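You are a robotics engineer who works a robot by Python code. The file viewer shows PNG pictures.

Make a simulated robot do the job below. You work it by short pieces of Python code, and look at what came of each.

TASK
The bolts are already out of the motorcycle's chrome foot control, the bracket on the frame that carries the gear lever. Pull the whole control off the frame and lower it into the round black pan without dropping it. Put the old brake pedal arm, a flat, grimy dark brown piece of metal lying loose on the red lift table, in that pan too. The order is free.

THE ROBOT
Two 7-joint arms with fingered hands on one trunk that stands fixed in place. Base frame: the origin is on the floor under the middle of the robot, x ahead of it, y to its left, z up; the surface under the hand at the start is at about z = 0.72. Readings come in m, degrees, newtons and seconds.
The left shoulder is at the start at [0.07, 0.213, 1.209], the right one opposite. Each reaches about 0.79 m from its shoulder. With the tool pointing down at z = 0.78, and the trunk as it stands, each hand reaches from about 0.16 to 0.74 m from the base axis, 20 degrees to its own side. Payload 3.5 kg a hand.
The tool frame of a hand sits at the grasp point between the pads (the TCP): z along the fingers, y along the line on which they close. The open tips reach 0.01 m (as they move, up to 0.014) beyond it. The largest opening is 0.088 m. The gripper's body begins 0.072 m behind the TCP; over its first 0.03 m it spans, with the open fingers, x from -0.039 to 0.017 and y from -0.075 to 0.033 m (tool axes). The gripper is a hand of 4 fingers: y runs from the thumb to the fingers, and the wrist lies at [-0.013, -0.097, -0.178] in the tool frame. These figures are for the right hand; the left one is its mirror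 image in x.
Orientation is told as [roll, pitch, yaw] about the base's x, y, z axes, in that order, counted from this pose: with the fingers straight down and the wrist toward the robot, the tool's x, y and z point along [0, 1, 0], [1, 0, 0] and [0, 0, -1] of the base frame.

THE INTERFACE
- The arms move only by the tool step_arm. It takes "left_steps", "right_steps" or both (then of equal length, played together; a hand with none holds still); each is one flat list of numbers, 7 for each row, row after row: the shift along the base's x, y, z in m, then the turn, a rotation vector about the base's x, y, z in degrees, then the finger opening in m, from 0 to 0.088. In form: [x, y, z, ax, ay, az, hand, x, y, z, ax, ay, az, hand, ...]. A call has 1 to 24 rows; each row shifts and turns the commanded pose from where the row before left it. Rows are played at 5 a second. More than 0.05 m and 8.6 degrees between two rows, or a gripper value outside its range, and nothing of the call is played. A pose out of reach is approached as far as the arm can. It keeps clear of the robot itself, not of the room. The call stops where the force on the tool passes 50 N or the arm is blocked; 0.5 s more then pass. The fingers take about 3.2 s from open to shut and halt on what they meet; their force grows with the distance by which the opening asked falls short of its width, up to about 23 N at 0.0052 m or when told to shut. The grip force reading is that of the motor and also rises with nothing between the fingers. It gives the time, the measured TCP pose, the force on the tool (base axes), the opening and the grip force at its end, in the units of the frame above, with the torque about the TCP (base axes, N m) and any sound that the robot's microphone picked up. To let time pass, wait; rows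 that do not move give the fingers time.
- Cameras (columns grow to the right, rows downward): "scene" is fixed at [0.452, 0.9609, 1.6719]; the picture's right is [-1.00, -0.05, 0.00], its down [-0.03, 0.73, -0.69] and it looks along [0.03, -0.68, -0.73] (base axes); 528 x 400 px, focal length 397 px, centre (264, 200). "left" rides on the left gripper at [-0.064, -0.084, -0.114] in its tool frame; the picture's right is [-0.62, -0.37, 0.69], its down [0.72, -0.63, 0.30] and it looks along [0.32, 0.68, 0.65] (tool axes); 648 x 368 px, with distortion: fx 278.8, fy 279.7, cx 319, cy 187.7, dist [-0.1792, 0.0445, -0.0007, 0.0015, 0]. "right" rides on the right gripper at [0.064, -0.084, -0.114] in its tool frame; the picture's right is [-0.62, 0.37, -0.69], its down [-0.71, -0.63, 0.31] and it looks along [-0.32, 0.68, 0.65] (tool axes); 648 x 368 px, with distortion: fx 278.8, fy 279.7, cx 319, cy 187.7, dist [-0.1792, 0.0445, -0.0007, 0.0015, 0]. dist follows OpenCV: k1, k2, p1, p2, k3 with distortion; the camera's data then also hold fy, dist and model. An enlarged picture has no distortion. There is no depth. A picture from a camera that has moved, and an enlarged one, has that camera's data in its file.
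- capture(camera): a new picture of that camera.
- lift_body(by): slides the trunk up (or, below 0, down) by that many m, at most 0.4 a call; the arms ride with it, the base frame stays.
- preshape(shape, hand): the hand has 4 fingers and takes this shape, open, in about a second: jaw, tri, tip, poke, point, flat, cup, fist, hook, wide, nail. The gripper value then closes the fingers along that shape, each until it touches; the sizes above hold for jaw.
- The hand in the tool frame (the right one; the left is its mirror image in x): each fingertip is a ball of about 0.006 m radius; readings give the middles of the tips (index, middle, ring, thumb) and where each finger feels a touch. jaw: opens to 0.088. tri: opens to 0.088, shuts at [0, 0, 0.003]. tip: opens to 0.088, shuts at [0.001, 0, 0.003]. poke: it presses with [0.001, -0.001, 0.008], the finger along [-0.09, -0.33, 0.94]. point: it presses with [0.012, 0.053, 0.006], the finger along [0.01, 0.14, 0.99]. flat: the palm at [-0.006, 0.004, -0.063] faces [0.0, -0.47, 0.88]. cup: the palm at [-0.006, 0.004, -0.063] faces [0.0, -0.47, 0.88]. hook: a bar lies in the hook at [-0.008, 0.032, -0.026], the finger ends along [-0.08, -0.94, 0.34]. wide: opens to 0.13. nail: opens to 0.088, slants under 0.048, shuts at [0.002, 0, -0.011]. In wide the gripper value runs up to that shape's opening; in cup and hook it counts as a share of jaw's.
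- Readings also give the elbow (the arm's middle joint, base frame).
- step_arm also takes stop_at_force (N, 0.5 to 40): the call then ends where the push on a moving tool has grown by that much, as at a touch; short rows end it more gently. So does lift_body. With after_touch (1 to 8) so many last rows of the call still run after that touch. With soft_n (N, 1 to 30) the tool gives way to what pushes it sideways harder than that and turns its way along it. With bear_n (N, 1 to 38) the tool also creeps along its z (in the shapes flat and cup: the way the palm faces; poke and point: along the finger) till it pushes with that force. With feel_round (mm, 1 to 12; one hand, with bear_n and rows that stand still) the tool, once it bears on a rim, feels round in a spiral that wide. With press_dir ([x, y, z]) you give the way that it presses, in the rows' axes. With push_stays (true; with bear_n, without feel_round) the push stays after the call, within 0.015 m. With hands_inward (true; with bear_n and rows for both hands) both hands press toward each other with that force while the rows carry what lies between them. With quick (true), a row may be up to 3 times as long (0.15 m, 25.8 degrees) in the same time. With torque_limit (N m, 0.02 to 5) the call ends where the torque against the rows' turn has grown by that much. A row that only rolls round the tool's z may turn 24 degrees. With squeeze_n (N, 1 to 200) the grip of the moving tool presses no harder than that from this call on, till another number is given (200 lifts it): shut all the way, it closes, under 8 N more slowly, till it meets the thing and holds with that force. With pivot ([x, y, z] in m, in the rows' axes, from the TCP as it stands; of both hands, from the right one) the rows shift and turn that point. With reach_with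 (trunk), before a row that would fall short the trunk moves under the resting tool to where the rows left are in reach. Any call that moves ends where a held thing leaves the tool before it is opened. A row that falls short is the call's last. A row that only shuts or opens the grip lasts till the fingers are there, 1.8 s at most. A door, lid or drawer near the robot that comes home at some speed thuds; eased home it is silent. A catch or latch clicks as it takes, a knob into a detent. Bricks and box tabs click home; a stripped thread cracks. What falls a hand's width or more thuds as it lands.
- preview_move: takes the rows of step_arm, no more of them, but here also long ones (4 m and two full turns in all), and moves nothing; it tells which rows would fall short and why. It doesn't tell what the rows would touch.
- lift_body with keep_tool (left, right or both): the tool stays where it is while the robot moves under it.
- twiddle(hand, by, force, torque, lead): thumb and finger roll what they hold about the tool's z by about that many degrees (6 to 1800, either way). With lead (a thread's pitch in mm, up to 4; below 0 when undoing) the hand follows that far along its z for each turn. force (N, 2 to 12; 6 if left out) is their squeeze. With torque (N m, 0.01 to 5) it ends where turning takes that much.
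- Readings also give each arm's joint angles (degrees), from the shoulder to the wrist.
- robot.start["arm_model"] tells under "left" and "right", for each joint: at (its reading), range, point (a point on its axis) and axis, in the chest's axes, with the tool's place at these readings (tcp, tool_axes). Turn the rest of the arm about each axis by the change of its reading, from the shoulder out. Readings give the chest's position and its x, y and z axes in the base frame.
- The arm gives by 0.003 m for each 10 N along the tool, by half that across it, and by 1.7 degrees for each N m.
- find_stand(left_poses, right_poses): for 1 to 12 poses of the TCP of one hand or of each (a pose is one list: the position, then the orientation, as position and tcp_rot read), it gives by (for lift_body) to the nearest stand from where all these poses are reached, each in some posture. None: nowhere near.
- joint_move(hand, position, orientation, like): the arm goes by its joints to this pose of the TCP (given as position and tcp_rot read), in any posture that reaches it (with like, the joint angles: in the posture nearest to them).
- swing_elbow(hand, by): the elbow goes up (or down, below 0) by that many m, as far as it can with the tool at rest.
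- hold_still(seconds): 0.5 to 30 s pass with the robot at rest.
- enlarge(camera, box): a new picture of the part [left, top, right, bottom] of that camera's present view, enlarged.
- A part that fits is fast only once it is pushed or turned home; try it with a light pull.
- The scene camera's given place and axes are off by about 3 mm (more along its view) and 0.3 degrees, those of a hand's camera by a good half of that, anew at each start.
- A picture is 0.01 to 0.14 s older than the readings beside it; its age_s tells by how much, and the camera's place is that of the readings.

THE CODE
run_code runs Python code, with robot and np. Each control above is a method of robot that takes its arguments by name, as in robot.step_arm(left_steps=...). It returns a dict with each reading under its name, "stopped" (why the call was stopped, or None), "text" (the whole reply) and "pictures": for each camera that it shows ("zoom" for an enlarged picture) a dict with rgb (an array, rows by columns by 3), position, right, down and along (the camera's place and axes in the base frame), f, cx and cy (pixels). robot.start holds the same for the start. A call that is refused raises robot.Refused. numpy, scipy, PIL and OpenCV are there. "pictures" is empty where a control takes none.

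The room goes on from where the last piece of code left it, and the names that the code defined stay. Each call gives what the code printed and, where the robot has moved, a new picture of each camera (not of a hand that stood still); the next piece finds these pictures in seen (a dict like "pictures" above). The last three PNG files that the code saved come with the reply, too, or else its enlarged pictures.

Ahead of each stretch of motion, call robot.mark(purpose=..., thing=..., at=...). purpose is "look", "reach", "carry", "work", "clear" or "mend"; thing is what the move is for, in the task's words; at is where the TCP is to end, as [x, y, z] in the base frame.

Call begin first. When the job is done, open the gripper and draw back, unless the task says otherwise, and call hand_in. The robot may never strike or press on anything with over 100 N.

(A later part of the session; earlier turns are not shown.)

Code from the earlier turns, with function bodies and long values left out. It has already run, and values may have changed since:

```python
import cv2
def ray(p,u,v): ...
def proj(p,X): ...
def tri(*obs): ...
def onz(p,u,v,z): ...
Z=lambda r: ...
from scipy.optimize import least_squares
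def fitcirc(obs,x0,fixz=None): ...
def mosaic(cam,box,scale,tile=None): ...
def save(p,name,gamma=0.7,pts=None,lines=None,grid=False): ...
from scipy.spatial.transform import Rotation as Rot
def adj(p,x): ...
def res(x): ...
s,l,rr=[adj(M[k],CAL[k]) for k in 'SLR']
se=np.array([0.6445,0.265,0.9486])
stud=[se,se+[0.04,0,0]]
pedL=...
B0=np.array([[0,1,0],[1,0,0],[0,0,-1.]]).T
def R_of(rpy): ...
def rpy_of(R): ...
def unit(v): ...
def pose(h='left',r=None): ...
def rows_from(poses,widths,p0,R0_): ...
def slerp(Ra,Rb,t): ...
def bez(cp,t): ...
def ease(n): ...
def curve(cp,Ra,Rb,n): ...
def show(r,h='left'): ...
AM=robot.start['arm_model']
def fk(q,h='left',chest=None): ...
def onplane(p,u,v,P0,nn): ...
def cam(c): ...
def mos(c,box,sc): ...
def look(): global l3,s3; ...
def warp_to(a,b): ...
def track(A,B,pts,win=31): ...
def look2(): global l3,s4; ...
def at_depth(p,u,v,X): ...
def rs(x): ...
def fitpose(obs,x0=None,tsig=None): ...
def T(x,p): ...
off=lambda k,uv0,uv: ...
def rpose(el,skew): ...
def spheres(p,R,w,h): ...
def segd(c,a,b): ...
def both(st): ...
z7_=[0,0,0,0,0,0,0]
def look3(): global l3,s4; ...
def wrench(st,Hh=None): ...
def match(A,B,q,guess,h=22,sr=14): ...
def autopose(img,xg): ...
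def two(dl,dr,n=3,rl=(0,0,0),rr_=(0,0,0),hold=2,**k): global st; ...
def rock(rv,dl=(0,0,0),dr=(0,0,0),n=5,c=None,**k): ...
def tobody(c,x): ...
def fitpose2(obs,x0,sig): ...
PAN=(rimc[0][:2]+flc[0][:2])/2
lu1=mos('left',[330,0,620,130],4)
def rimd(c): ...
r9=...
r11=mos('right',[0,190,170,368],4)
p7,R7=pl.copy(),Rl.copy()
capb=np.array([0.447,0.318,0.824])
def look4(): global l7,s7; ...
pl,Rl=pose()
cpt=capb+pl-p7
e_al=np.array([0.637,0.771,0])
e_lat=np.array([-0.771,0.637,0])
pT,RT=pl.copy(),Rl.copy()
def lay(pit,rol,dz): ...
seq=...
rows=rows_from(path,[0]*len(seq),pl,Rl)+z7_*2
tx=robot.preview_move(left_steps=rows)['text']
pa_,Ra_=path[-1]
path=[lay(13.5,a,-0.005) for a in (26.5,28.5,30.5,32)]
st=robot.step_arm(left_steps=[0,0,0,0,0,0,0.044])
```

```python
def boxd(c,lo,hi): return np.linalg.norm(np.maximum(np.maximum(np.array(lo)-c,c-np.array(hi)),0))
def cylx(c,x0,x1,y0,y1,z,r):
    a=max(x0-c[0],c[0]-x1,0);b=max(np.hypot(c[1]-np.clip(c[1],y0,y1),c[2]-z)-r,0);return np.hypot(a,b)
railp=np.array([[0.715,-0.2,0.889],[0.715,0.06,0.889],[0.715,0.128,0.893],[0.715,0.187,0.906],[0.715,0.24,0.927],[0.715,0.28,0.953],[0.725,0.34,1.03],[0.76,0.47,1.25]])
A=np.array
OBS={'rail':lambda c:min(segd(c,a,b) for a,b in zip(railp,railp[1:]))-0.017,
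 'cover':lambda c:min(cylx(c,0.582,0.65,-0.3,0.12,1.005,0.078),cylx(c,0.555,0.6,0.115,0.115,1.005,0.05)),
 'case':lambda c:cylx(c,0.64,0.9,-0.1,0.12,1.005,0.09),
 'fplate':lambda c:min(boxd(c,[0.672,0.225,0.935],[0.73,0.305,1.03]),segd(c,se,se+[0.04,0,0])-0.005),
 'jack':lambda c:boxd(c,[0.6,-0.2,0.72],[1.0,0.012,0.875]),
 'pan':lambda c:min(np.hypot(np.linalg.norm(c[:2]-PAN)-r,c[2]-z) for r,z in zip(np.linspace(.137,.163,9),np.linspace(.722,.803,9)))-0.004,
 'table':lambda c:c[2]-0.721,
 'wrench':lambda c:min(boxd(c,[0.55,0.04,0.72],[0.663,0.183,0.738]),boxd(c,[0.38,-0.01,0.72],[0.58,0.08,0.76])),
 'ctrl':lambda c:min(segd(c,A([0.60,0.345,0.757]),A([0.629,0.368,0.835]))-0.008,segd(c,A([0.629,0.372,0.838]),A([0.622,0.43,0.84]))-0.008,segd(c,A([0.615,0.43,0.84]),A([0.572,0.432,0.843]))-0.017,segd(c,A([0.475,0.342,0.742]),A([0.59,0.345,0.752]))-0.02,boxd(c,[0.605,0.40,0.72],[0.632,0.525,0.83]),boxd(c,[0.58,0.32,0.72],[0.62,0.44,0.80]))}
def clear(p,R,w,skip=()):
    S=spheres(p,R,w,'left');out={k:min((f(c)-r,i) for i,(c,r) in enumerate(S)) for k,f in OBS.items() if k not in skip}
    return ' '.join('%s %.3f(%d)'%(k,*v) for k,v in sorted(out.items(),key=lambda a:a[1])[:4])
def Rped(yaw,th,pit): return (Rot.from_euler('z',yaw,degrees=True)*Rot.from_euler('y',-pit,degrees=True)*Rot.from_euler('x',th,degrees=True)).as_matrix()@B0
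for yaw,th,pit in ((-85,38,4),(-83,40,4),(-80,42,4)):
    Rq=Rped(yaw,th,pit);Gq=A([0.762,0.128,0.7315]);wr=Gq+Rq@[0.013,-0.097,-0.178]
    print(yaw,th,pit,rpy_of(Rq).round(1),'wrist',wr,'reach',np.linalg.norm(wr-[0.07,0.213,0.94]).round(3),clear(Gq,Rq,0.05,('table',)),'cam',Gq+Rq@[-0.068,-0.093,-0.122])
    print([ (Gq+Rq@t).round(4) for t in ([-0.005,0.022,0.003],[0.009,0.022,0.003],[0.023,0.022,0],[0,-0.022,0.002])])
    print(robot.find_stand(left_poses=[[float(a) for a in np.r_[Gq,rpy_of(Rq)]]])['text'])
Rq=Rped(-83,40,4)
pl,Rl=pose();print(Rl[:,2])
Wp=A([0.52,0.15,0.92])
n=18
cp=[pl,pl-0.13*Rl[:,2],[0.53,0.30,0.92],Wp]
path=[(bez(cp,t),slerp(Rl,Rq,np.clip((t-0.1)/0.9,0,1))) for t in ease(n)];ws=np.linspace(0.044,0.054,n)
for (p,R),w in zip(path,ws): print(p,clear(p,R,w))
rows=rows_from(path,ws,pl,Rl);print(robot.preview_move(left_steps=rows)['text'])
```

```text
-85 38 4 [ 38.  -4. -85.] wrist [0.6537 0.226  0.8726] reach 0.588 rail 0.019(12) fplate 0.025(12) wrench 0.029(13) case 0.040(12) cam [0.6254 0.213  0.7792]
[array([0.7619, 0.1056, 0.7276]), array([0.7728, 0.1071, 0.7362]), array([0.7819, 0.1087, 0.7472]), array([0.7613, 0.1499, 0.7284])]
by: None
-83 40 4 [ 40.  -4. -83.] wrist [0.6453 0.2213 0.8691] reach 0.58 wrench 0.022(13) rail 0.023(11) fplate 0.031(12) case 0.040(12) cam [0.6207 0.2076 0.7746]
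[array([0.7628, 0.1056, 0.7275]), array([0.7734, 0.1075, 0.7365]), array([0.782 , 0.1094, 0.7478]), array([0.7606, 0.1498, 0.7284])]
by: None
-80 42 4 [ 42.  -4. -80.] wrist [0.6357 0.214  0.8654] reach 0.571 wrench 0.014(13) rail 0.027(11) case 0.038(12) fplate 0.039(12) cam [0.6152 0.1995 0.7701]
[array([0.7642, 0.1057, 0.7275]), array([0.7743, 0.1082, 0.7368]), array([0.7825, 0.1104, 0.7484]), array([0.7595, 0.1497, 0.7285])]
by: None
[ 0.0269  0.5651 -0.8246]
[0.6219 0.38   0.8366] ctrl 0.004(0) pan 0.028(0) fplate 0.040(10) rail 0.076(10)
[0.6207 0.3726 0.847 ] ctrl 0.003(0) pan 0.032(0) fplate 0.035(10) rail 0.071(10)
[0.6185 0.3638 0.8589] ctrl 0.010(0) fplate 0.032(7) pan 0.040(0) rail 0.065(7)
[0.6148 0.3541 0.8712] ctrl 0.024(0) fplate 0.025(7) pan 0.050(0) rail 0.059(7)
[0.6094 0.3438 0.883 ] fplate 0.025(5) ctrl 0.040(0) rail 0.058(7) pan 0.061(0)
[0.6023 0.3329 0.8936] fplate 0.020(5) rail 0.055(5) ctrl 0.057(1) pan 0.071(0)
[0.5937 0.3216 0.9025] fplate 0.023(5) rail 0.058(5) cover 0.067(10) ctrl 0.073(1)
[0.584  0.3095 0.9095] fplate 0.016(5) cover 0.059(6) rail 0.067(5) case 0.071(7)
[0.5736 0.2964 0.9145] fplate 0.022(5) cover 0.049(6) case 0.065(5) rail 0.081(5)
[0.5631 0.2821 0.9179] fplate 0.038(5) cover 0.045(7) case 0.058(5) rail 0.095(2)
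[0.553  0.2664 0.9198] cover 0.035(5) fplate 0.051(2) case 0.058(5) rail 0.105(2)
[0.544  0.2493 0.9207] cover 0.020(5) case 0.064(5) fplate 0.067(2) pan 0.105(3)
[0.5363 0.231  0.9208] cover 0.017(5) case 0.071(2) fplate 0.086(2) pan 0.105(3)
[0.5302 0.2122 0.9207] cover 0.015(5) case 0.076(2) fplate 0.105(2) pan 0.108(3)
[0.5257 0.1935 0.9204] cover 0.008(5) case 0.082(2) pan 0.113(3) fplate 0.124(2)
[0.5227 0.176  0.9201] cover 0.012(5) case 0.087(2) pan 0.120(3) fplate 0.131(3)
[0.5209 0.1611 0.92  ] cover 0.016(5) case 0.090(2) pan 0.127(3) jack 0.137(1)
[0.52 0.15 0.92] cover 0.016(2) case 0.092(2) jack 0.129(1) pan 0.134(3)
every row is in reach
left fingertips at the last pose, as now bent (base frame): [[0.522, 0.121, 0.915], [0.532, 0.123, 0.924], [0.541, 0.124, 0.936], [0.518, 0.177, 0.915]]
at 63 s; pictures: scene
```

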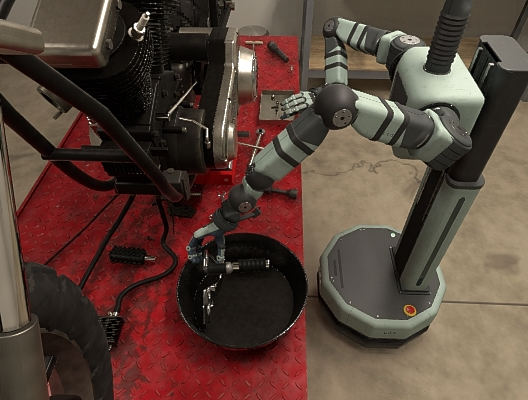

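```python
rng=np.array(AM['left']['range'])
def ik(p,R,q0,chest=None,h='left'):
    def rs(q):
        a,b,_=fk(q,h,chest);return np.r_[(a-p)*1000,Rot.from_matrix(b@R.T).as_rotvec()*200,(q-q0)*0.01]
    r=least_squares(rs,np.clip(q0,rng[:,0]+1,rng[:,1]-1),bounds=(rng[:,0],rng[:,1]));return r.x.round(1),np.abs(r.fun[:6]).max().round(1)
q0=A(st['left_joint angles'])
print(ik(Gq,Rped(-80,42,4),q0,[0.004,0,0.94]))
for yaw,th in ((-83,40),(-80,42),(-75,44),(-70,44),(-60,40)):
    out=[]
    for x in (0.70,0.72,0.73,0.74,0.75,0.76):
        out.append((x,robot.find_stand(left_poses=[[x,0.128,0.7315,th,-4,yaw]])['text'][4:]))
    print(yaw,th,(Rped(yaw,th,4)@[0.013,-0.097,-0.178]).round(3),out)
```

```text
(array([ 98.5,   6. ,   5. ,  34. , -34.2, -17.2, -75.8]), np.float64(0.0))
-83 40 [-0.117  0.093  0.138] [(0.7, '-0.2'), (0.72, '-0.2'), (0.73, '-0.2'), (0.74, '-0.2'), (0.75, 'None'), (0.76, 'None')]
-80 42 [-0.126  0.086  0.134] [(0.7, '-0.2'), (0.72, '-0.2'), (0.73, '-0.2'), (0.74, '-0.2'), (0.75, '-0.2'), (0.76, 'None')]
-75 44 [-0.138  0.073  0.13 ] [(0.7, '-0.2'), (0.72, '-0.2'), (0.73, '-0.2'), (0.74, '-0.2'), (0.75, '-0.2'), (0.76, '-0.2')]
-70 44 [-0.144  0.061  0.13 ] [(0.7, '-0.2'), (0.72, '-0.2'), (0.73, '-0.2'), (0.74, '-0.2'), (0.75, '-0.2'), (0.76, '-0.2')]
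-60 40 [-0.144  0.04   0.138] [(0.7, '-0.2'), (0.72, '-0.2'), (0.73, '-0.2'), (0.74, '-0.2'), (0.75, '-0.2'), (0.76, '-0.2')]
at 63 s; pictures: scene
```

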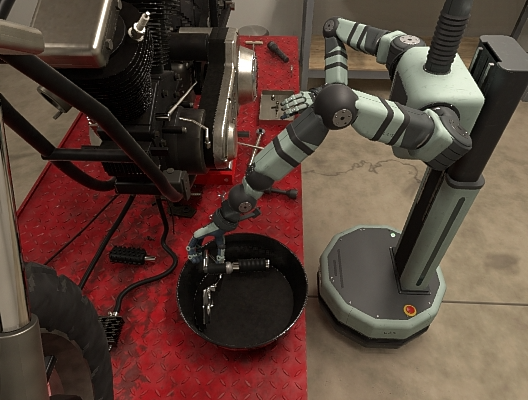

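```python
for yaw,th,x,dz in ((-83,40,0.762,0.19),(-80,42,0.762,0.19),(-80,42,0.762,0.16),(-78,42,0.76,0.17),(-83,40,0.775,0.19)):
    R_=Rped(yaw,th,4)
    rows_=rows_from([(A([0.55,0.15,0.78+dz]),R_),(A([x,0.128,0.7315+dz]),R_)],[0.05,0.05],pl,Rl)
    print(yaw,th,x,dz,robot.preview_move(left_steps=rows_)['text'].split('\n')[0])
```

```text
-83 40 0.762 0.19 every row is in reach
-80 42 0.762 0.19 every row is in reach
-80 42 0.762 0.16 every row is in reach
-78 42 0.76 0.17 every row is in reach
-83 40 0.775 0.19 every row is in reach
at 63 s; pictures: scene
```

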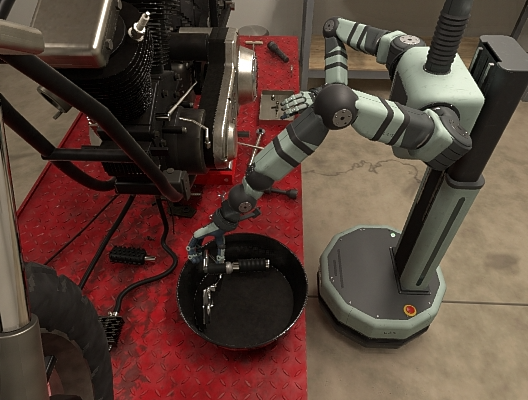

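```python
Rq=Rped(-82,40,4);Gq=A([0.762,0.128,0.7315])
Wp=A([0.495,0.175,0.955])
n=18
cp=[pl,pl-0.085*Rl[:,2]+[0.008,0,0],[0.60,0.36,0.91],[0.49,0.35,0.91],Wp]
path=[(bez(cp,t),slerp(Rl,Rq,np.clip((t-0.1)/0.9,0,1))) for t in ease(n)];ws=np.linspace(0.044,0.054,n)
for (p,R),w in zip(path,ws): print(p,clear(p,R,w))
print(clear(Wp-[0,0,0.17],Rq,0.054))
rows=rows_from(path,ws,pl,Rl)
pr,Rr=pose('right');Rrows=rows_from(curve([pr,pr+[0,0,0.11]],Rr,Rr,n),[0.066]*n,pr,Rr)
print(robot.preview_move(left_steps=rows,right_steps=Rrows)['text'])
```

```text
[0.6227 0.3808 0.8356] ctrl 0.005(0) pan 0.027(0) fplate 0.040(10) rail 0.076(10)
[0.6229 0.3751 0.8446] ctrl 0.004(0) pan 0.030(0) fplate 0.035(10) rail 0.071(10)
[0.6222 0.3692 0.8548] ctrl 0.008(0) fplate 0.032(10) pan 0.037(0) rail 0.067(10)
[0.6202 0.3638 0.8653] ctrl 0.016(0) fplate 0.029(7) pan 0.046(0) rail 0.062(7)
[0.6161 0.3592 0.8753] ctrl 0.025(0) fplate 0.028(7) pan 0.055(0) rail 0.061(7)
[0.6095 0.3553 0.8844] fplate 0.031(5) ctrl 0.035(0) rail 0.065(7) pan 0.065(0)
[0.6002 0.3517 0.8923] fplate 0.031(5) ctrl 0.046(0) rail 0.067(5) pan 0.074(0)
[0.5884 0.3476 0.8991] fplate 0.040(5) ctrl 0.058(1) rail 0.074(5) pan 0.082(0)
[0.5743 0.3419 0.9049] fplate 0.047(5) ctrl 0.069(3) rail 0.085(5) pan 0.089(0)
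[0.559  0.3336 0.9102] fplate 0.052(5) ctrl 0.080(3) cover 0.092(6) pan 0.094(0)
[0.5434 0.3219 0.9152] fplate 0.063(5) cover 0.089(4) ctrl 0.094(3) pan 0.097(0)
[0.5288 0.3062 0.9205] cover 0.076(5) fplate 0.077(2) case 0.101(5) pan 0.101(0)
[0.5161 0.2866 0.9261] cover 0.064(5) fplate 0.087(2) case 0.103(5) pan 0.108(0)
[0.5064 0.2637 0.9322] cover 0.057(5) fplate 0.101(2) case 0.108(2) pan 0.117(3)
[0.4998 0.2389 0.9386] cover 0.047(5) case 0.109(2) fplate 0.118(2) pan 0.122(3)
[0.4962 0.2142 0.9449] cover 0.039(5) case 0.113(2) pan 0.131(3) fplate 0.135(2)
[0.4949 0.192  0.9506] cover 0.032(2) case 0.115(2) pan 0.142(3) fplate 0.147(3)
[0.495 0.175 0.955] cover 0.031(2) case 0.116(2) fplate 0.151(3) pan 0.152(3)
table 0.053(3) wrench 0.057(4) pan 0.061(3) ctrl 0.113(3)
right hand would fall short: row 11, 13, 16 (row 11: joint 4 at its end (1 is at the shoulder); short by 0.009 m and 0.0 degrees; the last pose is in reach with the trunk moved by 0.05 m; with reach_with the robot looks for a place from which the rows are in reach)
left fingertips at the last pose, as now bent (base frame): [[0.497, 0.146, 0.95], [0.507, 0.148, 0.959], [0.516, 0.15, 0.971], [0.493, 0.202, 0.949]]
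right fingertips at the last pose, as now bent (base frame): [[0.437, -0.029, 1.105], [0.443, -0.038, 1.114], [0.447, -0.048, 1.124], [0.445, -0.085, 1.05]]
at 63 s; pictures: scene
```

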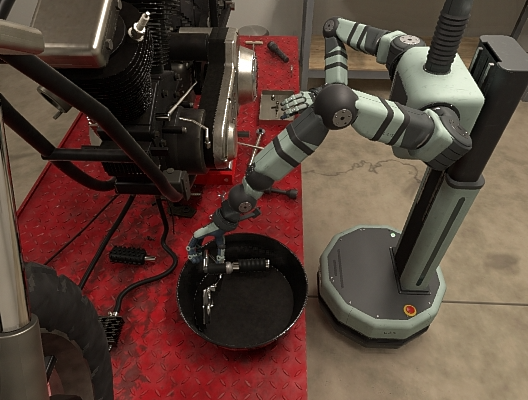

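```python
Rrows=rows_from(curve([pr,pr+[0.03,0,0.08]],Rr,Rr,n),[0.066]*n,pr,Rr)
tx=robot.preview_move(left_steps=rows,right_steps=Rrows)['text'];print(tx)
if tx.startswith('every row'):
    robot.mark(purpose='reach',thing='old brake pedal arm',at=[float(a) for a in Gq])
    st=robot.step_arm(left_steps=rows,right_steps=Rrows);show(st);print(st['right_elbow'])
    if st['stopped'] is None and st['left_elbow'][2]>1.02 and np.linalg.norm(pose()[0]-Wp)<0.01:
        st=robot.lift_body(by=-0.17);show(st);print(st['right_position'],st['right_contact_force'])
```

```text
every row is in reach
left fingertips at the last pose, as now bent (base frame): [[0.497, 0.146, 0.95], [0.507, 0.148, 0.959], [0.516, 0.15, 0.971], [0.493, 0.202, 0.949]]
right fingertips at the last pose, as now bent (base frame): [[0.467, -0.029, 1.075], [0.473, -0.038, 1.084], [0.477, -0.048, 1.094], [0.475, -0.085, 1.02]]
stopped None t 67.5
left_position [0.495, 0.1738, 0.9552]
left_tcp_rot [40.2, -4.3, -82.0]
left_contact_force [0.5, -0.2, 0.8]
left_wrist_torque [0.04, 0.01, -0.01]
left_width 0.0536
left_grasp_force 0.1
left_shape jaw
left_fingertips [[-0.0051, 0.0329, 0.0034], [0.0083, 0.0328, 0.003], [0.0234, 0.0326, -0.0003], [0.0003, -0.0334, 0.0027]]
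left_joint angles [153.4, 16.6, -12.5, 127.7, -39.9, 5.9, -109.4]
left_elbow [0.2212, 0.3012, 1.3283]
left joints allow a turn about the tool's z of [80.0, -120.0]
chest position [0.0025, 0.0003, 1.0885]
[0.2469, -0.4486, 1.1326]
stopped None t 70.1
left_position [0.4945, 0.1746, 0.7851]
left_tcp_rot [40.2, -4.4, -82.0]
left_contact_force [-0.7, -0.4, 1.0]
left_wrist_torque [0.0, -0.03, 0.0]
left_width 0.0536
left_grasp_force 0.1
left_shape jaw
left_fingertips [[-0.0051, 0.0329, 0.0034], [0.0083, 0.0328, 0.003], [0.0234, 0.0326, -0.0003], [0.0003, -0.0334, 0.0027]]
left_joint angles [153.4, 16.8, -12.4, 127.6, -39.7, 5.9, -109.4]
left_elbow [0.2215, 0.3038, 1.1579]
chest position [0.0027, -0.0002, 0.9185]
[0.4695, -0.0601, 0.8812] [0.3, 0.1, -0.3]
at 70 s; pictures: scene, right, left
```

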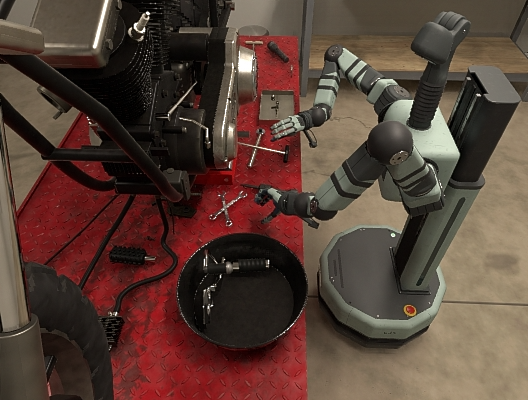

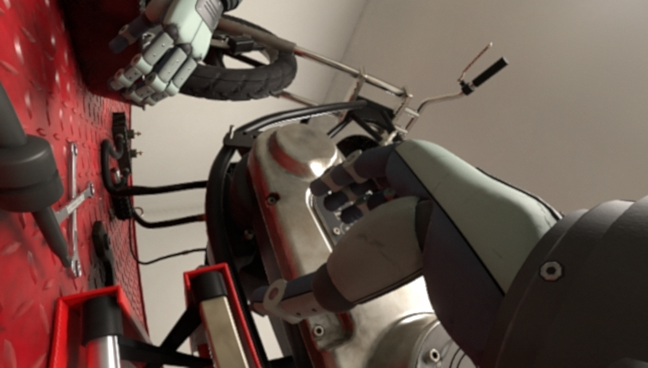

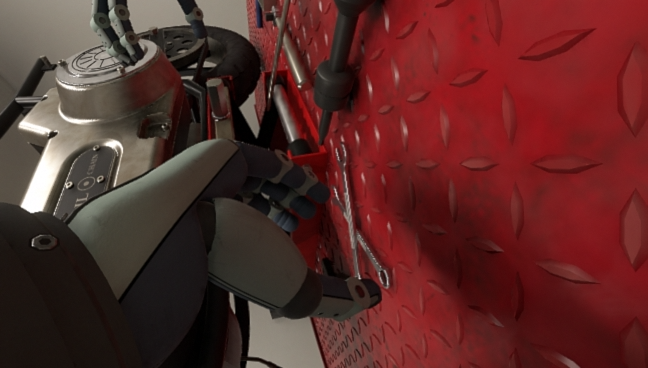

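```python
r12=mos('right',[50,100,330,330],3.5)
print('cover bolt',tri((r9,500,521),(cam('right'),271,200)))
circ=lambda x,y,z,r:[[x,y+r*np.cos(t),z+r*np.sin(t)] for t in np.linspace(0,2*np.pi,40)]
save(r12,'a.png',lines=[railp-[0,0,0.017],circ(0.585,0.12,1.005,0.078),circ(0.64,0.12,1.005,0.09),pedL,stud],gamma=0.55)
pl,Rl=pose();preq=A([0.737,0.129,0.752]);n=13
path=curve([pl,[0.58,0.13,0.765],preq],Rl,Rq,n)
for p,R in path: print(p,clear(p,R,0.054))
rows=rows_from(path,[0.054]*n,pl,Rl)
print(robot.preview_move(left_steps=rows+rows_from([(Gq,Rq)],[0.054],preq,Rq))['text'])
```

```text
cover bolt (array([0.5938, 0.0583, 0.9371]), [0.0001, 0.0001])
[0.5011 0.1713 0.7836] table 0.052(3) wrench 0.054(4) pan 0.063(8) cover 0.113(7)
[0.5114 0.1665 0.7813] wrench 0.047(0) table 0.049(3) pan 0.062(11) cover 0.106(7)
[0.5254 0.1608 0.7785] wrench 0.036(0) table 0.047(3) pan 0.060(13) cover 0.098(7)
[0.5426 0.1547 0.7753] wrench 0.028(0) table 0.043(3) pan 0.055(13) cover 0.089(7)
[0.5629 0.1488 0.7719] wrench 0.023(3) table 0.040(3) pan 0.049(13) cover 0.083(7)
[0.5857 0.1433 0.7685] wrench 0.020(3) table 0.037(3) pan 0.044(13) cover 0.067(11)
[0.6104 0.1387 0.7651] wrench 0.016(3) table 0.033(3) pan 0.040(13) cover 0.054(11)
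[0.6361 0.135  0.7619] wrench 0.013(3) table 0.030(3) pan 0.037(13) cover 0.046(11)
[0.6617 0.1323 0.7591] wrench 0.010(3) table 0.027(3) pan 0.037(13) cover 0.042(12)
[0.6861 0.1306 0.7566] wrench 0.018(3) table 0.025(3) cover 0.034(12) pan 0.039(13)
[0.7077 0.1296 0.7545] table 0.023(3) wrench 0.030(8) cover 0.034(12) case 0.036(11)
[0.7252 0.1291 0.753 ] table 0.021(3) rail 0.027(11) case 0.031(12) cover 0.034(12)
[0.737 0.129 0.752] rail 0.019(11) table 0.020(3) case 0.026(12) fplate 0.030(12)
every row is in reach
left fingertips at the last pose, as now bent (base frame): [[0.765, 0.095, 0.728], [0.776, 0.097, 0.737], [0.785, 0.099, 0.748], [0.76, 0.162, 0.726]]
at 70 s; pictures: scene, a.png
```

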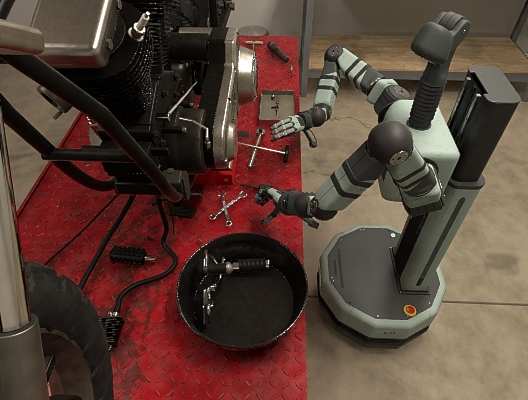

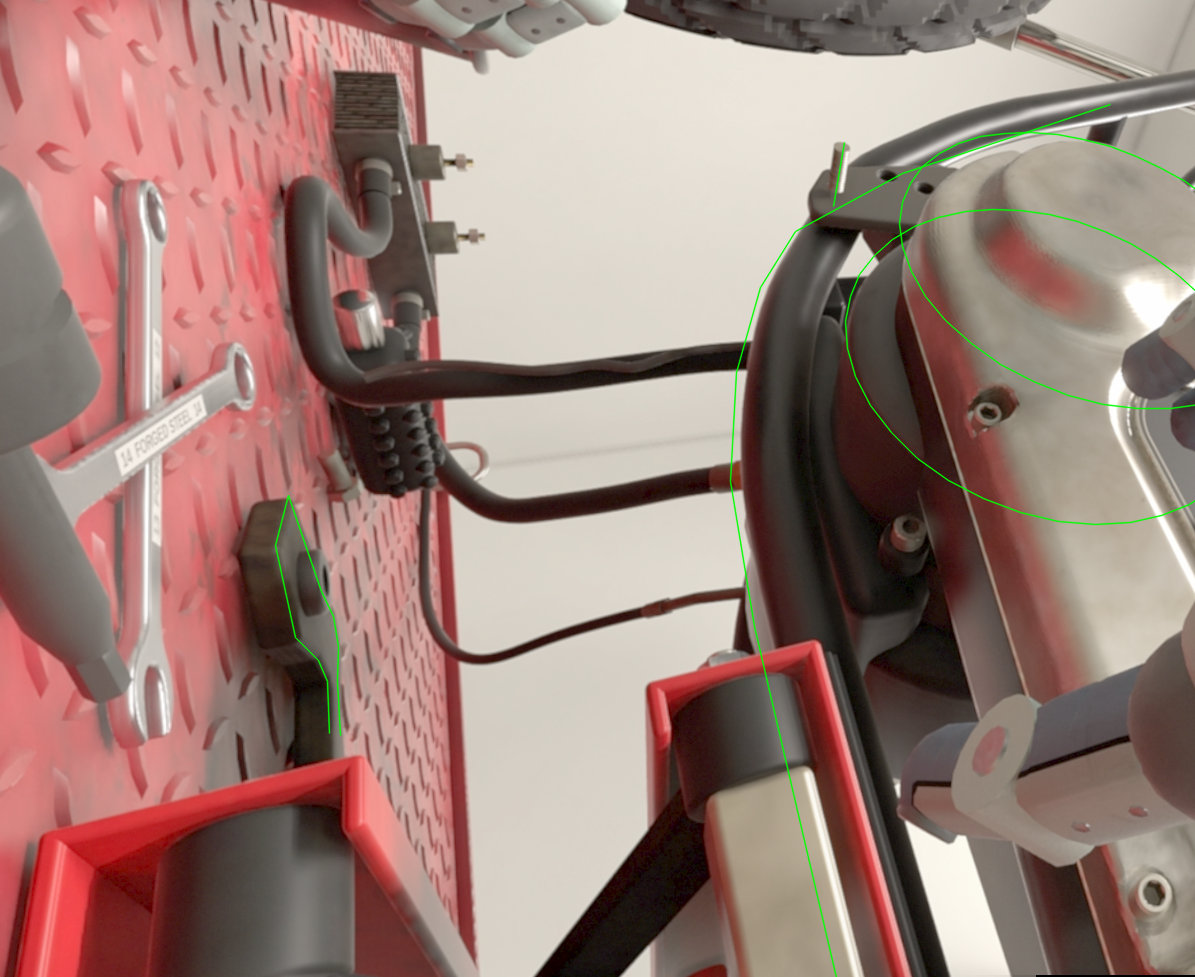

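```python
path=curve([pl,[0.58,0.13,0.775],preq],Rl,Rq,n)
st=robot.step_arm(left_steps=rows_from(path,[0.054]*n,pl,Rl));show(st)
def tips(): 
    p,R=pose();return p+A(st['left_fingertips'])@R.T
def look5():
    global s9,l9,r13
    l9=mos('left',[270,130,450,330],4);save(l9,'a.png',lines=[pedL],pts=tips(),gamma=0.5,grid=True)
    s9=mos('scene',[140,165,260,245],8);save(s9,'b.png',lines=[pedL],pts=tips(),gamma=0.55)
    r13=mos('right',[60,130,290,300],4.5);save(r13,'c.png',lines=[pedL],pts=tips(),gamma=0.55)
look5();print(tips())
```

```text
stopped None t 73.2
left_position [0.7377, 0.129, 0.7517]
left_tcp_rot [39.8, -3.5, -82.0]
left_contact_force [-0.8, -1.0, -0.2]
left_wrist_torque [0.02, 0.03, 0.02]
left_width 0.0536
left_grasp_force 0.0
left_shape jaw
left_fingertips [[-0.0051, 0.0329, 0.0034], [0.0083, 0.0328, 0.003], [0.0234, 0.0326, -0.0003], [0.0003, -0.0334, 0.0027]]
left_joint angles [111.2, 8.5, 7.0, 50.8, -32.7, -18.2, -80.8]
left_elbow [0.3513, 0.2529, 0.9985]
left joints allow a turn about the tool's z of [30.0, -180.0]
chest position [0.0044, -0.0008, 0.9187]
[[0.7406 0.0959 0.7478]
 [0.7504 0.0979 0.7567]
 [0.7597 0.1002 0.7689]
 [0.735  0.1622 0.7478]]
at 73 s; pictures: scene, left, a.png, b.png, c.png
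```

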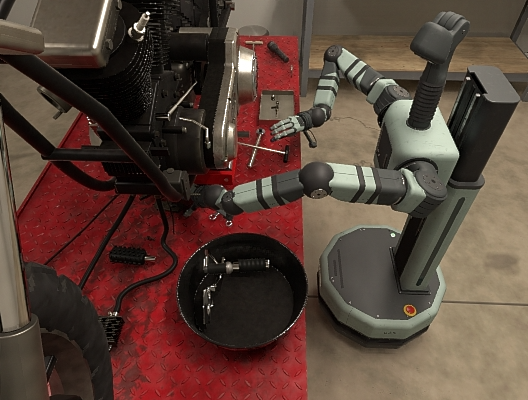

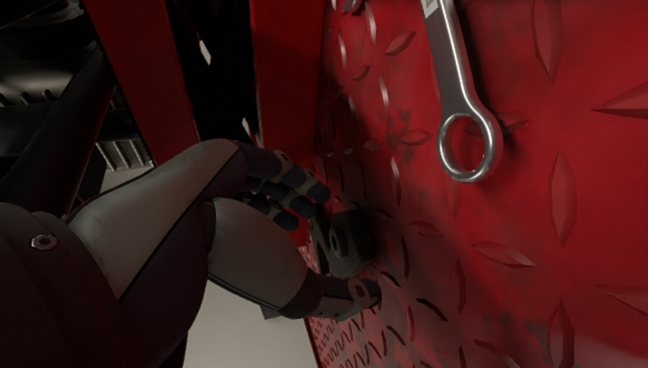

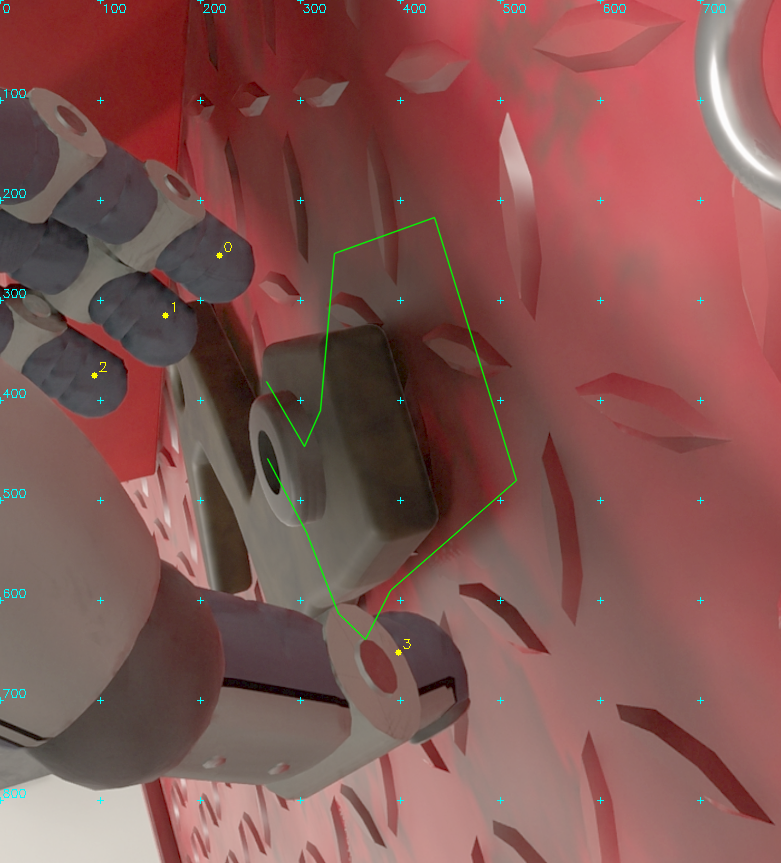

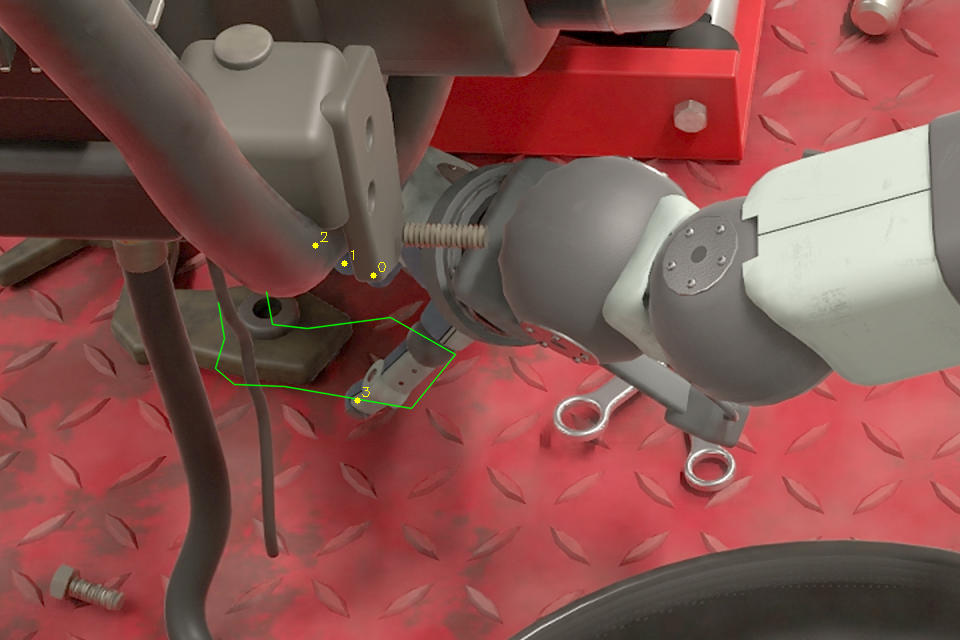

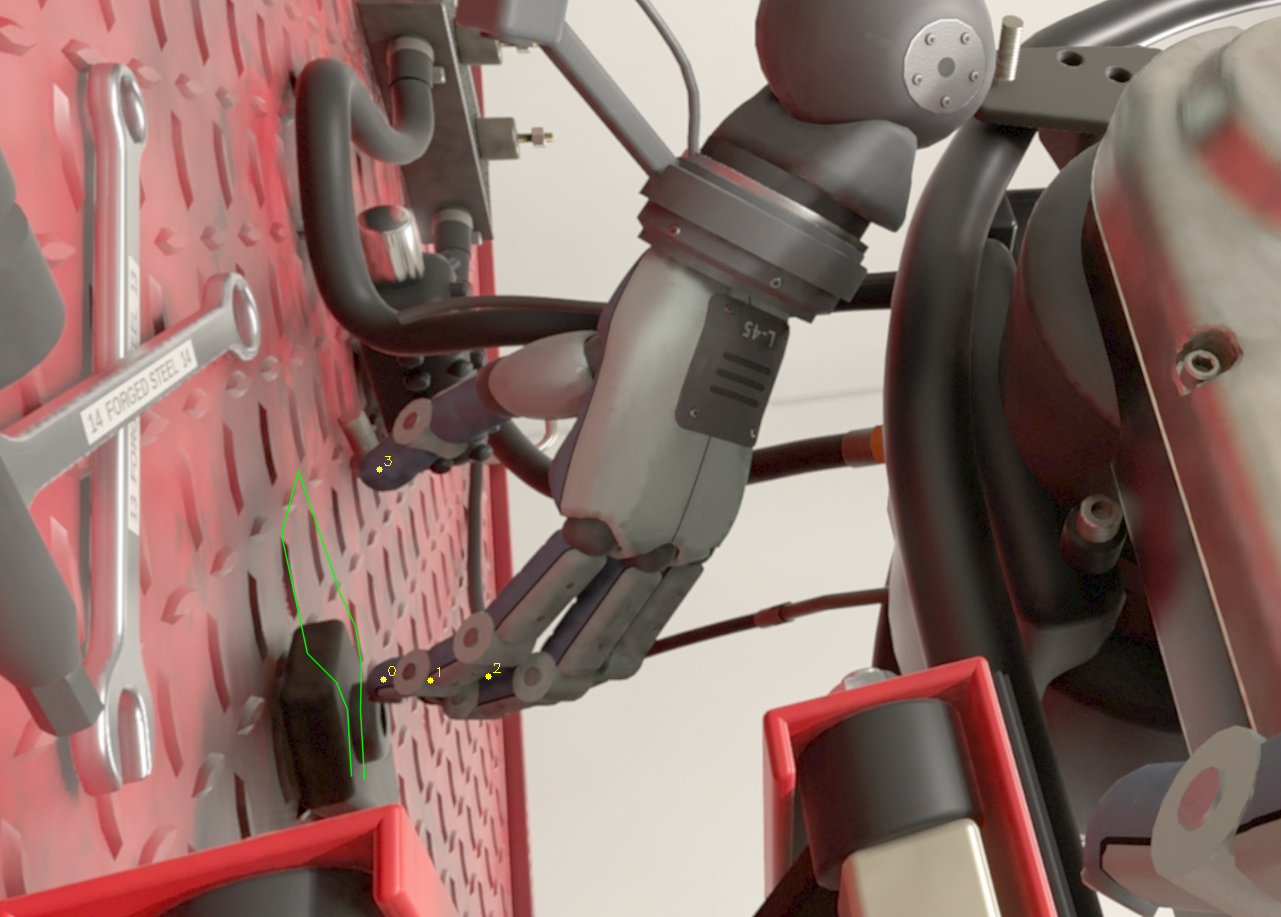

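```python
print(st['text'][-200:])
print('hole',tri((s9,266,307),(l9,270,462)))
ped0=A([[0.8053,0.099],[0.7989,0.1187],[0.7991,0.1346],[0.7899,0.1435],[0.763,0.1437],[0.717,0.154],[0.705,0.126],[0.7343,0.106],[0.7665,0.1125],[0.781,0.1115],[0.7872,0.0922],[0.804,0.055],[0.8165,0.05],[0.828,0.058],[0.8575,0.103],[0.846,0.109],[0.822,0.077]])
sp=[(349,326),(308,379),(195,360),(135,360),(112,340),(293,291)]
print([onz(s9,u,v,0.733) for u,v in sp])
print([onz(l9,u,v,0.733) for u,v in [(268,348),(322,332),(378,535),(310,608)]])
Aw=warp_to(s,s9)
for q in ((410,385),(440,365),(372,345)):
    m,sc=match(Aw,s9['rgb'],q,A(q)+[-104,-28],h=20,sr=12);print(m-q,sc,onz(s9,*m,0.733)-onz(s9,*q,0.733))
Mo=cv2.moments((ped0*1000).astype(np.float32));print('area',Mo['m00'],'c',Mo['m10']/Mo['m00'],Mo['m01']/Mo['m00'])
```

```text
ut the tool's z of: [30.0, -180.0]
trunk travel left (down, up): [-0.482, 0.358]
chest position: [0.0044, -0.0008, 0.9187]
chest axes: [[1.0, 0.0, -0.0035], [0.0, 1.0, 0.0005], [0.0035, -0.0005, 1.0]]
hole (array([0.7827, 0.1099, 0.7404]), [0.0015, 0.0015])
[array([0.7499, 0.1103, 0.733 ]), array([0.761 , 0.1392, 0.733 ]), array([0.808 , 0.1309, 0.733 ]), array([0.8319, 0.1318, 0.733 ]), array([0.8436, 0.1215, 0.733 ]), array([0.7762, 0.092 , 0.733 ])]
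[array([0.7788, 0.0902, 0.733 ]), array([0.7515, 0.1067, 0.733 ]), array([0.765 , 0.1362, 0.733 ]), array([0.8147, 0.1271, 0.733 ])]
[-116.3125  -39.3125] 0.5803246 [ 0.05   -0.0191  0.    ]
[-116.3125  -40.3125] 0.025254015 [ 0.0504 -0.0198  0.    ]
[-104.3125  -40.3125] 0.3996941 [ 0.0461 -0.0203  0.    ]
area 5200.509667816106 c 777.6303459309044 110.24755183051685
at 73 s; pictures: none, as the robot has not moved
```

```python
ped=np.c_[ped0+[0.045,-0.0162],np.full(len(ped0),0.733)];pedL=list(ped)+[ped[0]]
print('wire',tri((s9,273,553),(lu1,805,408)),tri((s9,217,270),(lu1,520,345)))
OBS['wrench']=lambda c:min(segd(c,A([0.651,0.155,0.726]),A([0.56,0.075,0.72]))-0.013,segd(c,A([0.599,0.171,0.718]),A([0.63,0.06,0.718]))-0.012,boxd(c,[0.38,-0.01,0.72],[0.58,0.08,0.76]))
pl,Rl=pose()
for yaw,th,pit,x in ((-70,45,4,0.802),(-67,44,4,0.802),(-64,43,4,0.803),(-67,44,4,0.808),(-67,44,4,0.815)):
    R_=Rped(yaw,th,pit);G_=A([x,0.112,0.7315]);wr=G_+R_@[0.013,-0.097,-0.178]
    print(yaw,th,x,'wrist',wr,'reach',np.linalg.norm(wr-[0.071,0.2105,0.919]).round(4),clear(G_,R_,0.05,('table',)),'cam',G_+R_@[-0.068,-0.093,-0.122])
    print('  ',[(G_+R_@t).round(4).tolist() for t in ([-0.005,0.024,0.003],[0.009,0.024,0.003],[0,-0.024,0.002])],ik(G_,R_,A(st['left_joint angles'])))
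    print('  ',robot.preview_move(left_steps=rows_from(curve([pl,G_],Rl,R_,6),[0.054]*6,pl,Rl))['text'])
```

```text
wire (array([0.7519, 0.2399, 0.7494]), [0.0004, 0.0004]) (array([0.7475, 0.2318, 0.8863]), [0.0056, 0.0056])
-70 45 0.802 wrist [0.656  0.1719 0.8595] reach 0.5893 wrench 0.003(13) rail 0.015(12) case 0.025(12) cover 0.037(12) cam [0.6431 0.1557 0.7631]
   [[0.809, 0.0886, 0.7275], [0.8181, 0.0927, 0.7374], [0.7952, 0.1349, 0.7284]] (array([ 92.1,   0.7,  18.8,  17.9, -13.8, -23.4, -81.7]), np.float64(0.0))
   every row is in reach
left fingertips at the last pose, as now bent (base frame): [[0.812, 0.08, 0.728], [0.821, 0.084, 0.738], [0.828, 0.088, 0.75], [0.792, 0.144, 0.727]]
-67 44 0.802 wrist [0.6552 0.1652 0.8615] reach 0.5888 wrench 0.005(13) rail 0.014(12) case 0.020(12) cover 0.033(12) cam [0.6416 0.1478 0.7654]
   [[0.8101, 0.089, 0.7276], [0.8191, 0.0936, 0.7373], [0.794, 0.1345, 0.7284]] (array([ 93.6,  -0.4,  14.9,  20. , -12.9, -21.3, -76.3]), np.float64(0.0))
   every row is in reach
left fingertips at the last pose, as now bent (base frame): [[0.814, 0.081, 0.728], [0.822, 0.085, 0.738], [0.829, 0.089, 0.75], [0.791, 0.144, 0.727]]
-64 43 0.803 wrist [0.6558 0.1586 0.8634] reach 0.5897 wrench 0.008(13) rail 0.012(12) case 0.017(12) cover 0.029(12) cam [0.6415 0.1398 0.7678]
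   [[0.8122, 0.0894, 0.7276], [0.8211, 0.0945, 0.7371], [0.7938, 0.134, 0.7284]] (array([ 93.6,  -1.5,  14.2,  19.3, -10.2, -21.4, -73.7]), np.float64(0.0))
   every row is in reach
left fingertips at the last pose, as now bent (base frame): [[0.816, 0.081, 0.728], [0.825, 0.087, 0.738], [0.832, 0.091, 0.75], [0.79, 0.143, 0.727]]
-67 44 0.808 wrist [0.6612 0.1652 0.8615] reach 0.5948 wrench 0.005(13) rail 0.009(12) case 0.020(12) cover 0.033(12) cam [0.6476 0.1478 0.7654]
   [[0.8161, 0.089, 0.7276], [0.8251, 0.0936, 0.7373], [0.8, 0.1345, 0.7284]] (array([ 89. ,  -1.2,  34.3,  11.3,  -0.3, -27.3, -96.6]), np.float64(1.9))
   every row is in reach
left fingertips at the last pose, as now bent (base frame): [[0.82, 0.081, 0.728], [0.829, 0.085, 0.738], [0.836, 0.089, 0.75], [0.797, 0.144, 0.727]]
-67 44 0.815 wrist [0.6682 0.1652 0.8615] reach 0.6017 rail 0.004(12) wrench 0.005(13) case 0.020(12) cover 0.035(12) cam [0.6546 0.1478 0.7654]
   [[0.8231, 0.089, 0.7276], [0.8321, 0.0936, 0.7373], [0.807, 0.1345, 0.7284]] (array([ 88.8,  -1.2,  35. ,  11.2,  -0.1, -26.3, -97.4]), np.float64(7.1))
   left hand would fall short: row 5, 6 (row 5: the arm is stretched; short by 0.004 m and 1.0 degrees; no clear posture reaches the last pose from here; with reach_with the robot looks for a place from which the rows are in reach)
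left fingertips at the last pose, as now bent (base frame): [[0.827, 0.081, 0.728], [0.835, 0.085, 0.738], [0.842, 0.089, 0.75], [0.804, 0.144, 0.727]]
at 73 s; pictures: scene
```

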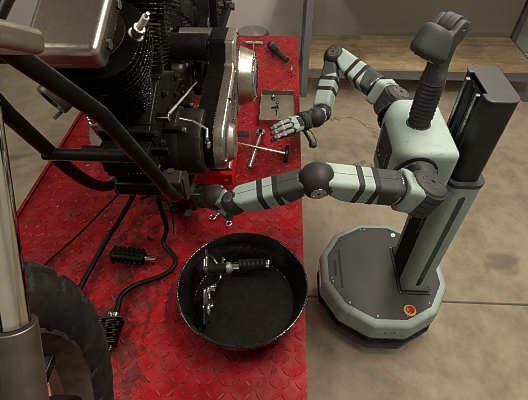

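```python
cc=pl+Rl@[-0.068,-0.093,-0.122];print('cam centre',cc,'low corner',at_depth(r13,458,22,cc),at_depth(r13,458,22,cc-[0.005,0.015,0]))
print('ring',tri((r13,243,315),(s9,580,415)),tri((r13,243,315),(cam('left'),466,146)),at_depth(r13,260,335,[0.659,0.157,0.735]))
def sphlines(c,S):
    L=[]
    for p,r in S:
        d=unit(p-c['position']);a=unit(np.cross(d,[0,0,1]));b=np.cross(d,a);L.append([p+r*(np.cos(t)*a+np.sin(t)*b) for t in np.linspace(0,2*np.pi,30)])
    return L
r14=mos('right',[60,70,290,300],3.5);S=spheres(pl,Rl,0.054,'left')
save(r14,'a.png',lines=sphlines(r14,S)+[railp-[0,0,0.017],pedL],gamma=0.55);save(s9,'b.png',lines=sphlines(s9,S+[(p,0.017) for p in railp[3:7]])+[pedL],gamma=0.55);save(l9,'c.png',lines=[pedL],gamma=0.5)
```

```text
cam centre [0.5953 0.2058 0.7961] low corner [0.6001 0.2011 0.7856] [0.5909 0.1895 0.7866]
ring (array([0.6513, 0.154 , 0.7348]), [0.0012, 0.0012]) (array([0.6541, 0.1566, 0.7337]), [0.0015, 0.0015]) [0.6615 0.1546 0.7366]
at 73 s; pictures: a.png, b.png, c.png
```

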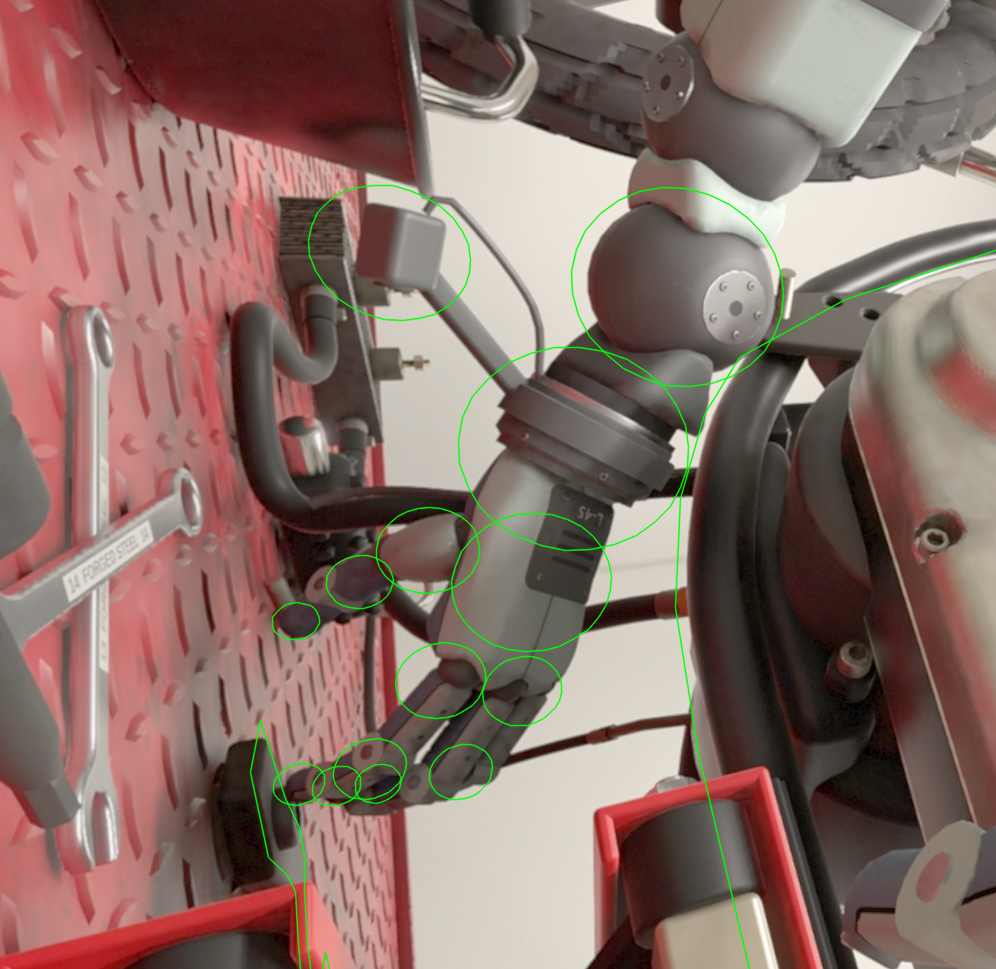

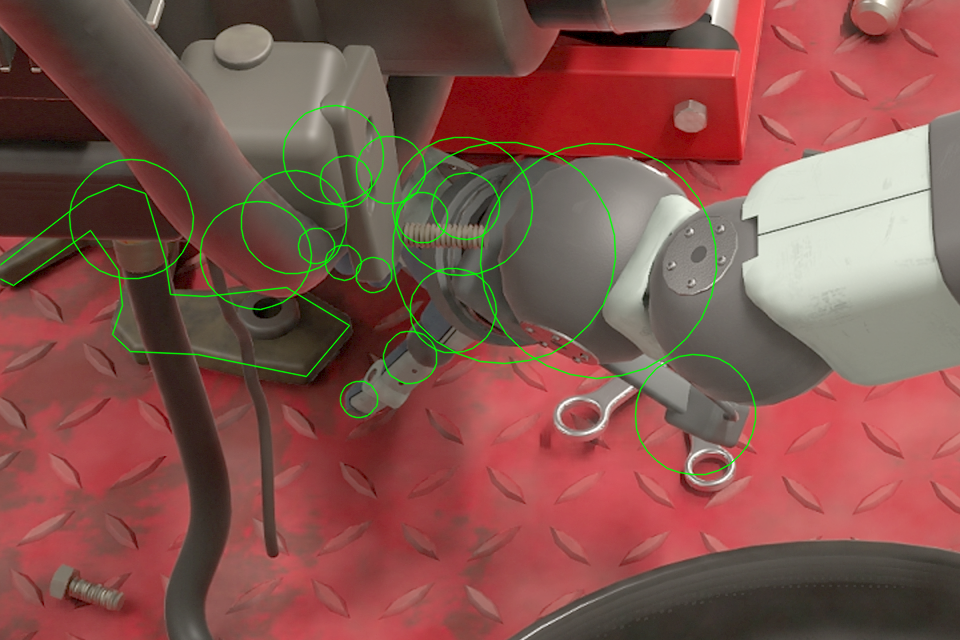

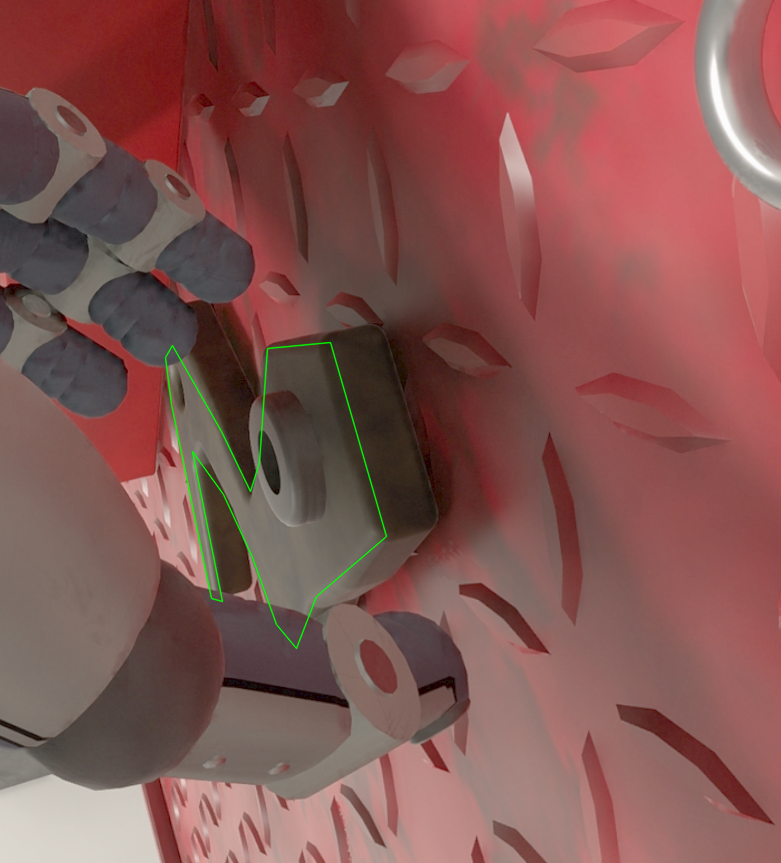

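```python
_sp=spheres
def spheres(p,R,w,h):
    S=_sp(p,R,w,h);m=1 if h=='right' else -1
    S[12]=(S[12][0],0.037);S[13]=(S[13][0],0.016);S[11]=(S[11][0],0.038)
    return S+[(p+R@[-0.013*m,-0.075,-0.148],0.036)]
Rq=Rped(-68,46,4);Gq=A([0.803,0.112,0.733]);n=9
tt=ease(n);path=[(bez([pl,[0.775,0.113,0.738],Gq],t),slerp(Rl,Rq,min(1,t*1.25))) for t in tt]
ws=[0.058,0.063,0.068,0.068,0.068,0.068,0.064,0.059,0.054]
pc=(ped[:,:2]*1000).astype(np.float32)
def pedd(c): return np.hypot(max(0,-cv2.pointPolygonTest(pc,(float(c[0]*1000),float(c[1]*1000)),True)/1000),max(0,c[2]-0.733))
ok=True
for (p,R),w in zip(path,ws):
    S=spheres(p,R,w,'left');dp=min(pedd(c)-r for c,r in S);dr=min(OBS['rail'](c)-r for c,r in S);ok&=dp>0.002 and dr>0.008
    print(p,'ped %.3f'%dp,clear(p,R,w))
rows=rows_from(path,ws,pl,Rl);tx=robot.preview_move(left_steps=rows)['text'];print(tx,ok)
if ok and tx.startswith('every row'):
    robot.mark(purpose='reach',thing='old brake pedal arm',at=[0.803,0.112,0.731])
    st=robot.step_arm(left_steps=rows,stop_at_force=5);show(st);look5();print(tips())
```

```text
[0.7422 0.1271 0.7501] ped 0.015 table 0.018(3) rail 0.019(11) case 0.026(12) fplate 0.032(12)
[0.7494 0.1243 0.7475] ped 0.013 table 0.016(3) rail 0.018(11) case 0.024(12) cover 0.034(12)
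[0.7582 0.1211 0.7446] ped 0.010 table 0.013(3) rail 0.017(11) case 0.023(12) cover 0.034(12)
[0.7678 0.1181 0.7416] ped 0.005 table 0.010(3) rail 0.017(11) case 0.022(12) cover 0.033(12)
[0.7774 0.1156 0.7388] ped 0.008 table 0.007(3) rail 0.017(11) case 0.022(12) wrench 0.026(13)
[0.7863 0.1138 0.7366] ped 0.009 table 0.004(3) wrench 0.017(13) rail 0.017(11) case 0.023(12)
[0.7938 0.1127 0.7348] ped 0.007 table 0.003(3) wrench 0.011(13) rail 0.017(14) case 0.025(12)
[0.7995 0.1122 0.7336] ped 0.005 table 0.002(3) wrench 0.009(13) rail 0.015(14) case 0.026(12)
[0.803 0.112 0.733] ped 0.002 table 0.001(3) wrench 0.008(13) rail 0.013(14) case 0.026(12)
every row is in reach
left fingertips at the last pose, as now bent (base frame): [[0.814, 0.081, 0.73], [0.823, 0.085, 0.74], [0.83, 0.089, 0.752], [0.792, 0.144, 0.729]] False
at 73 s; pictures: scene
```

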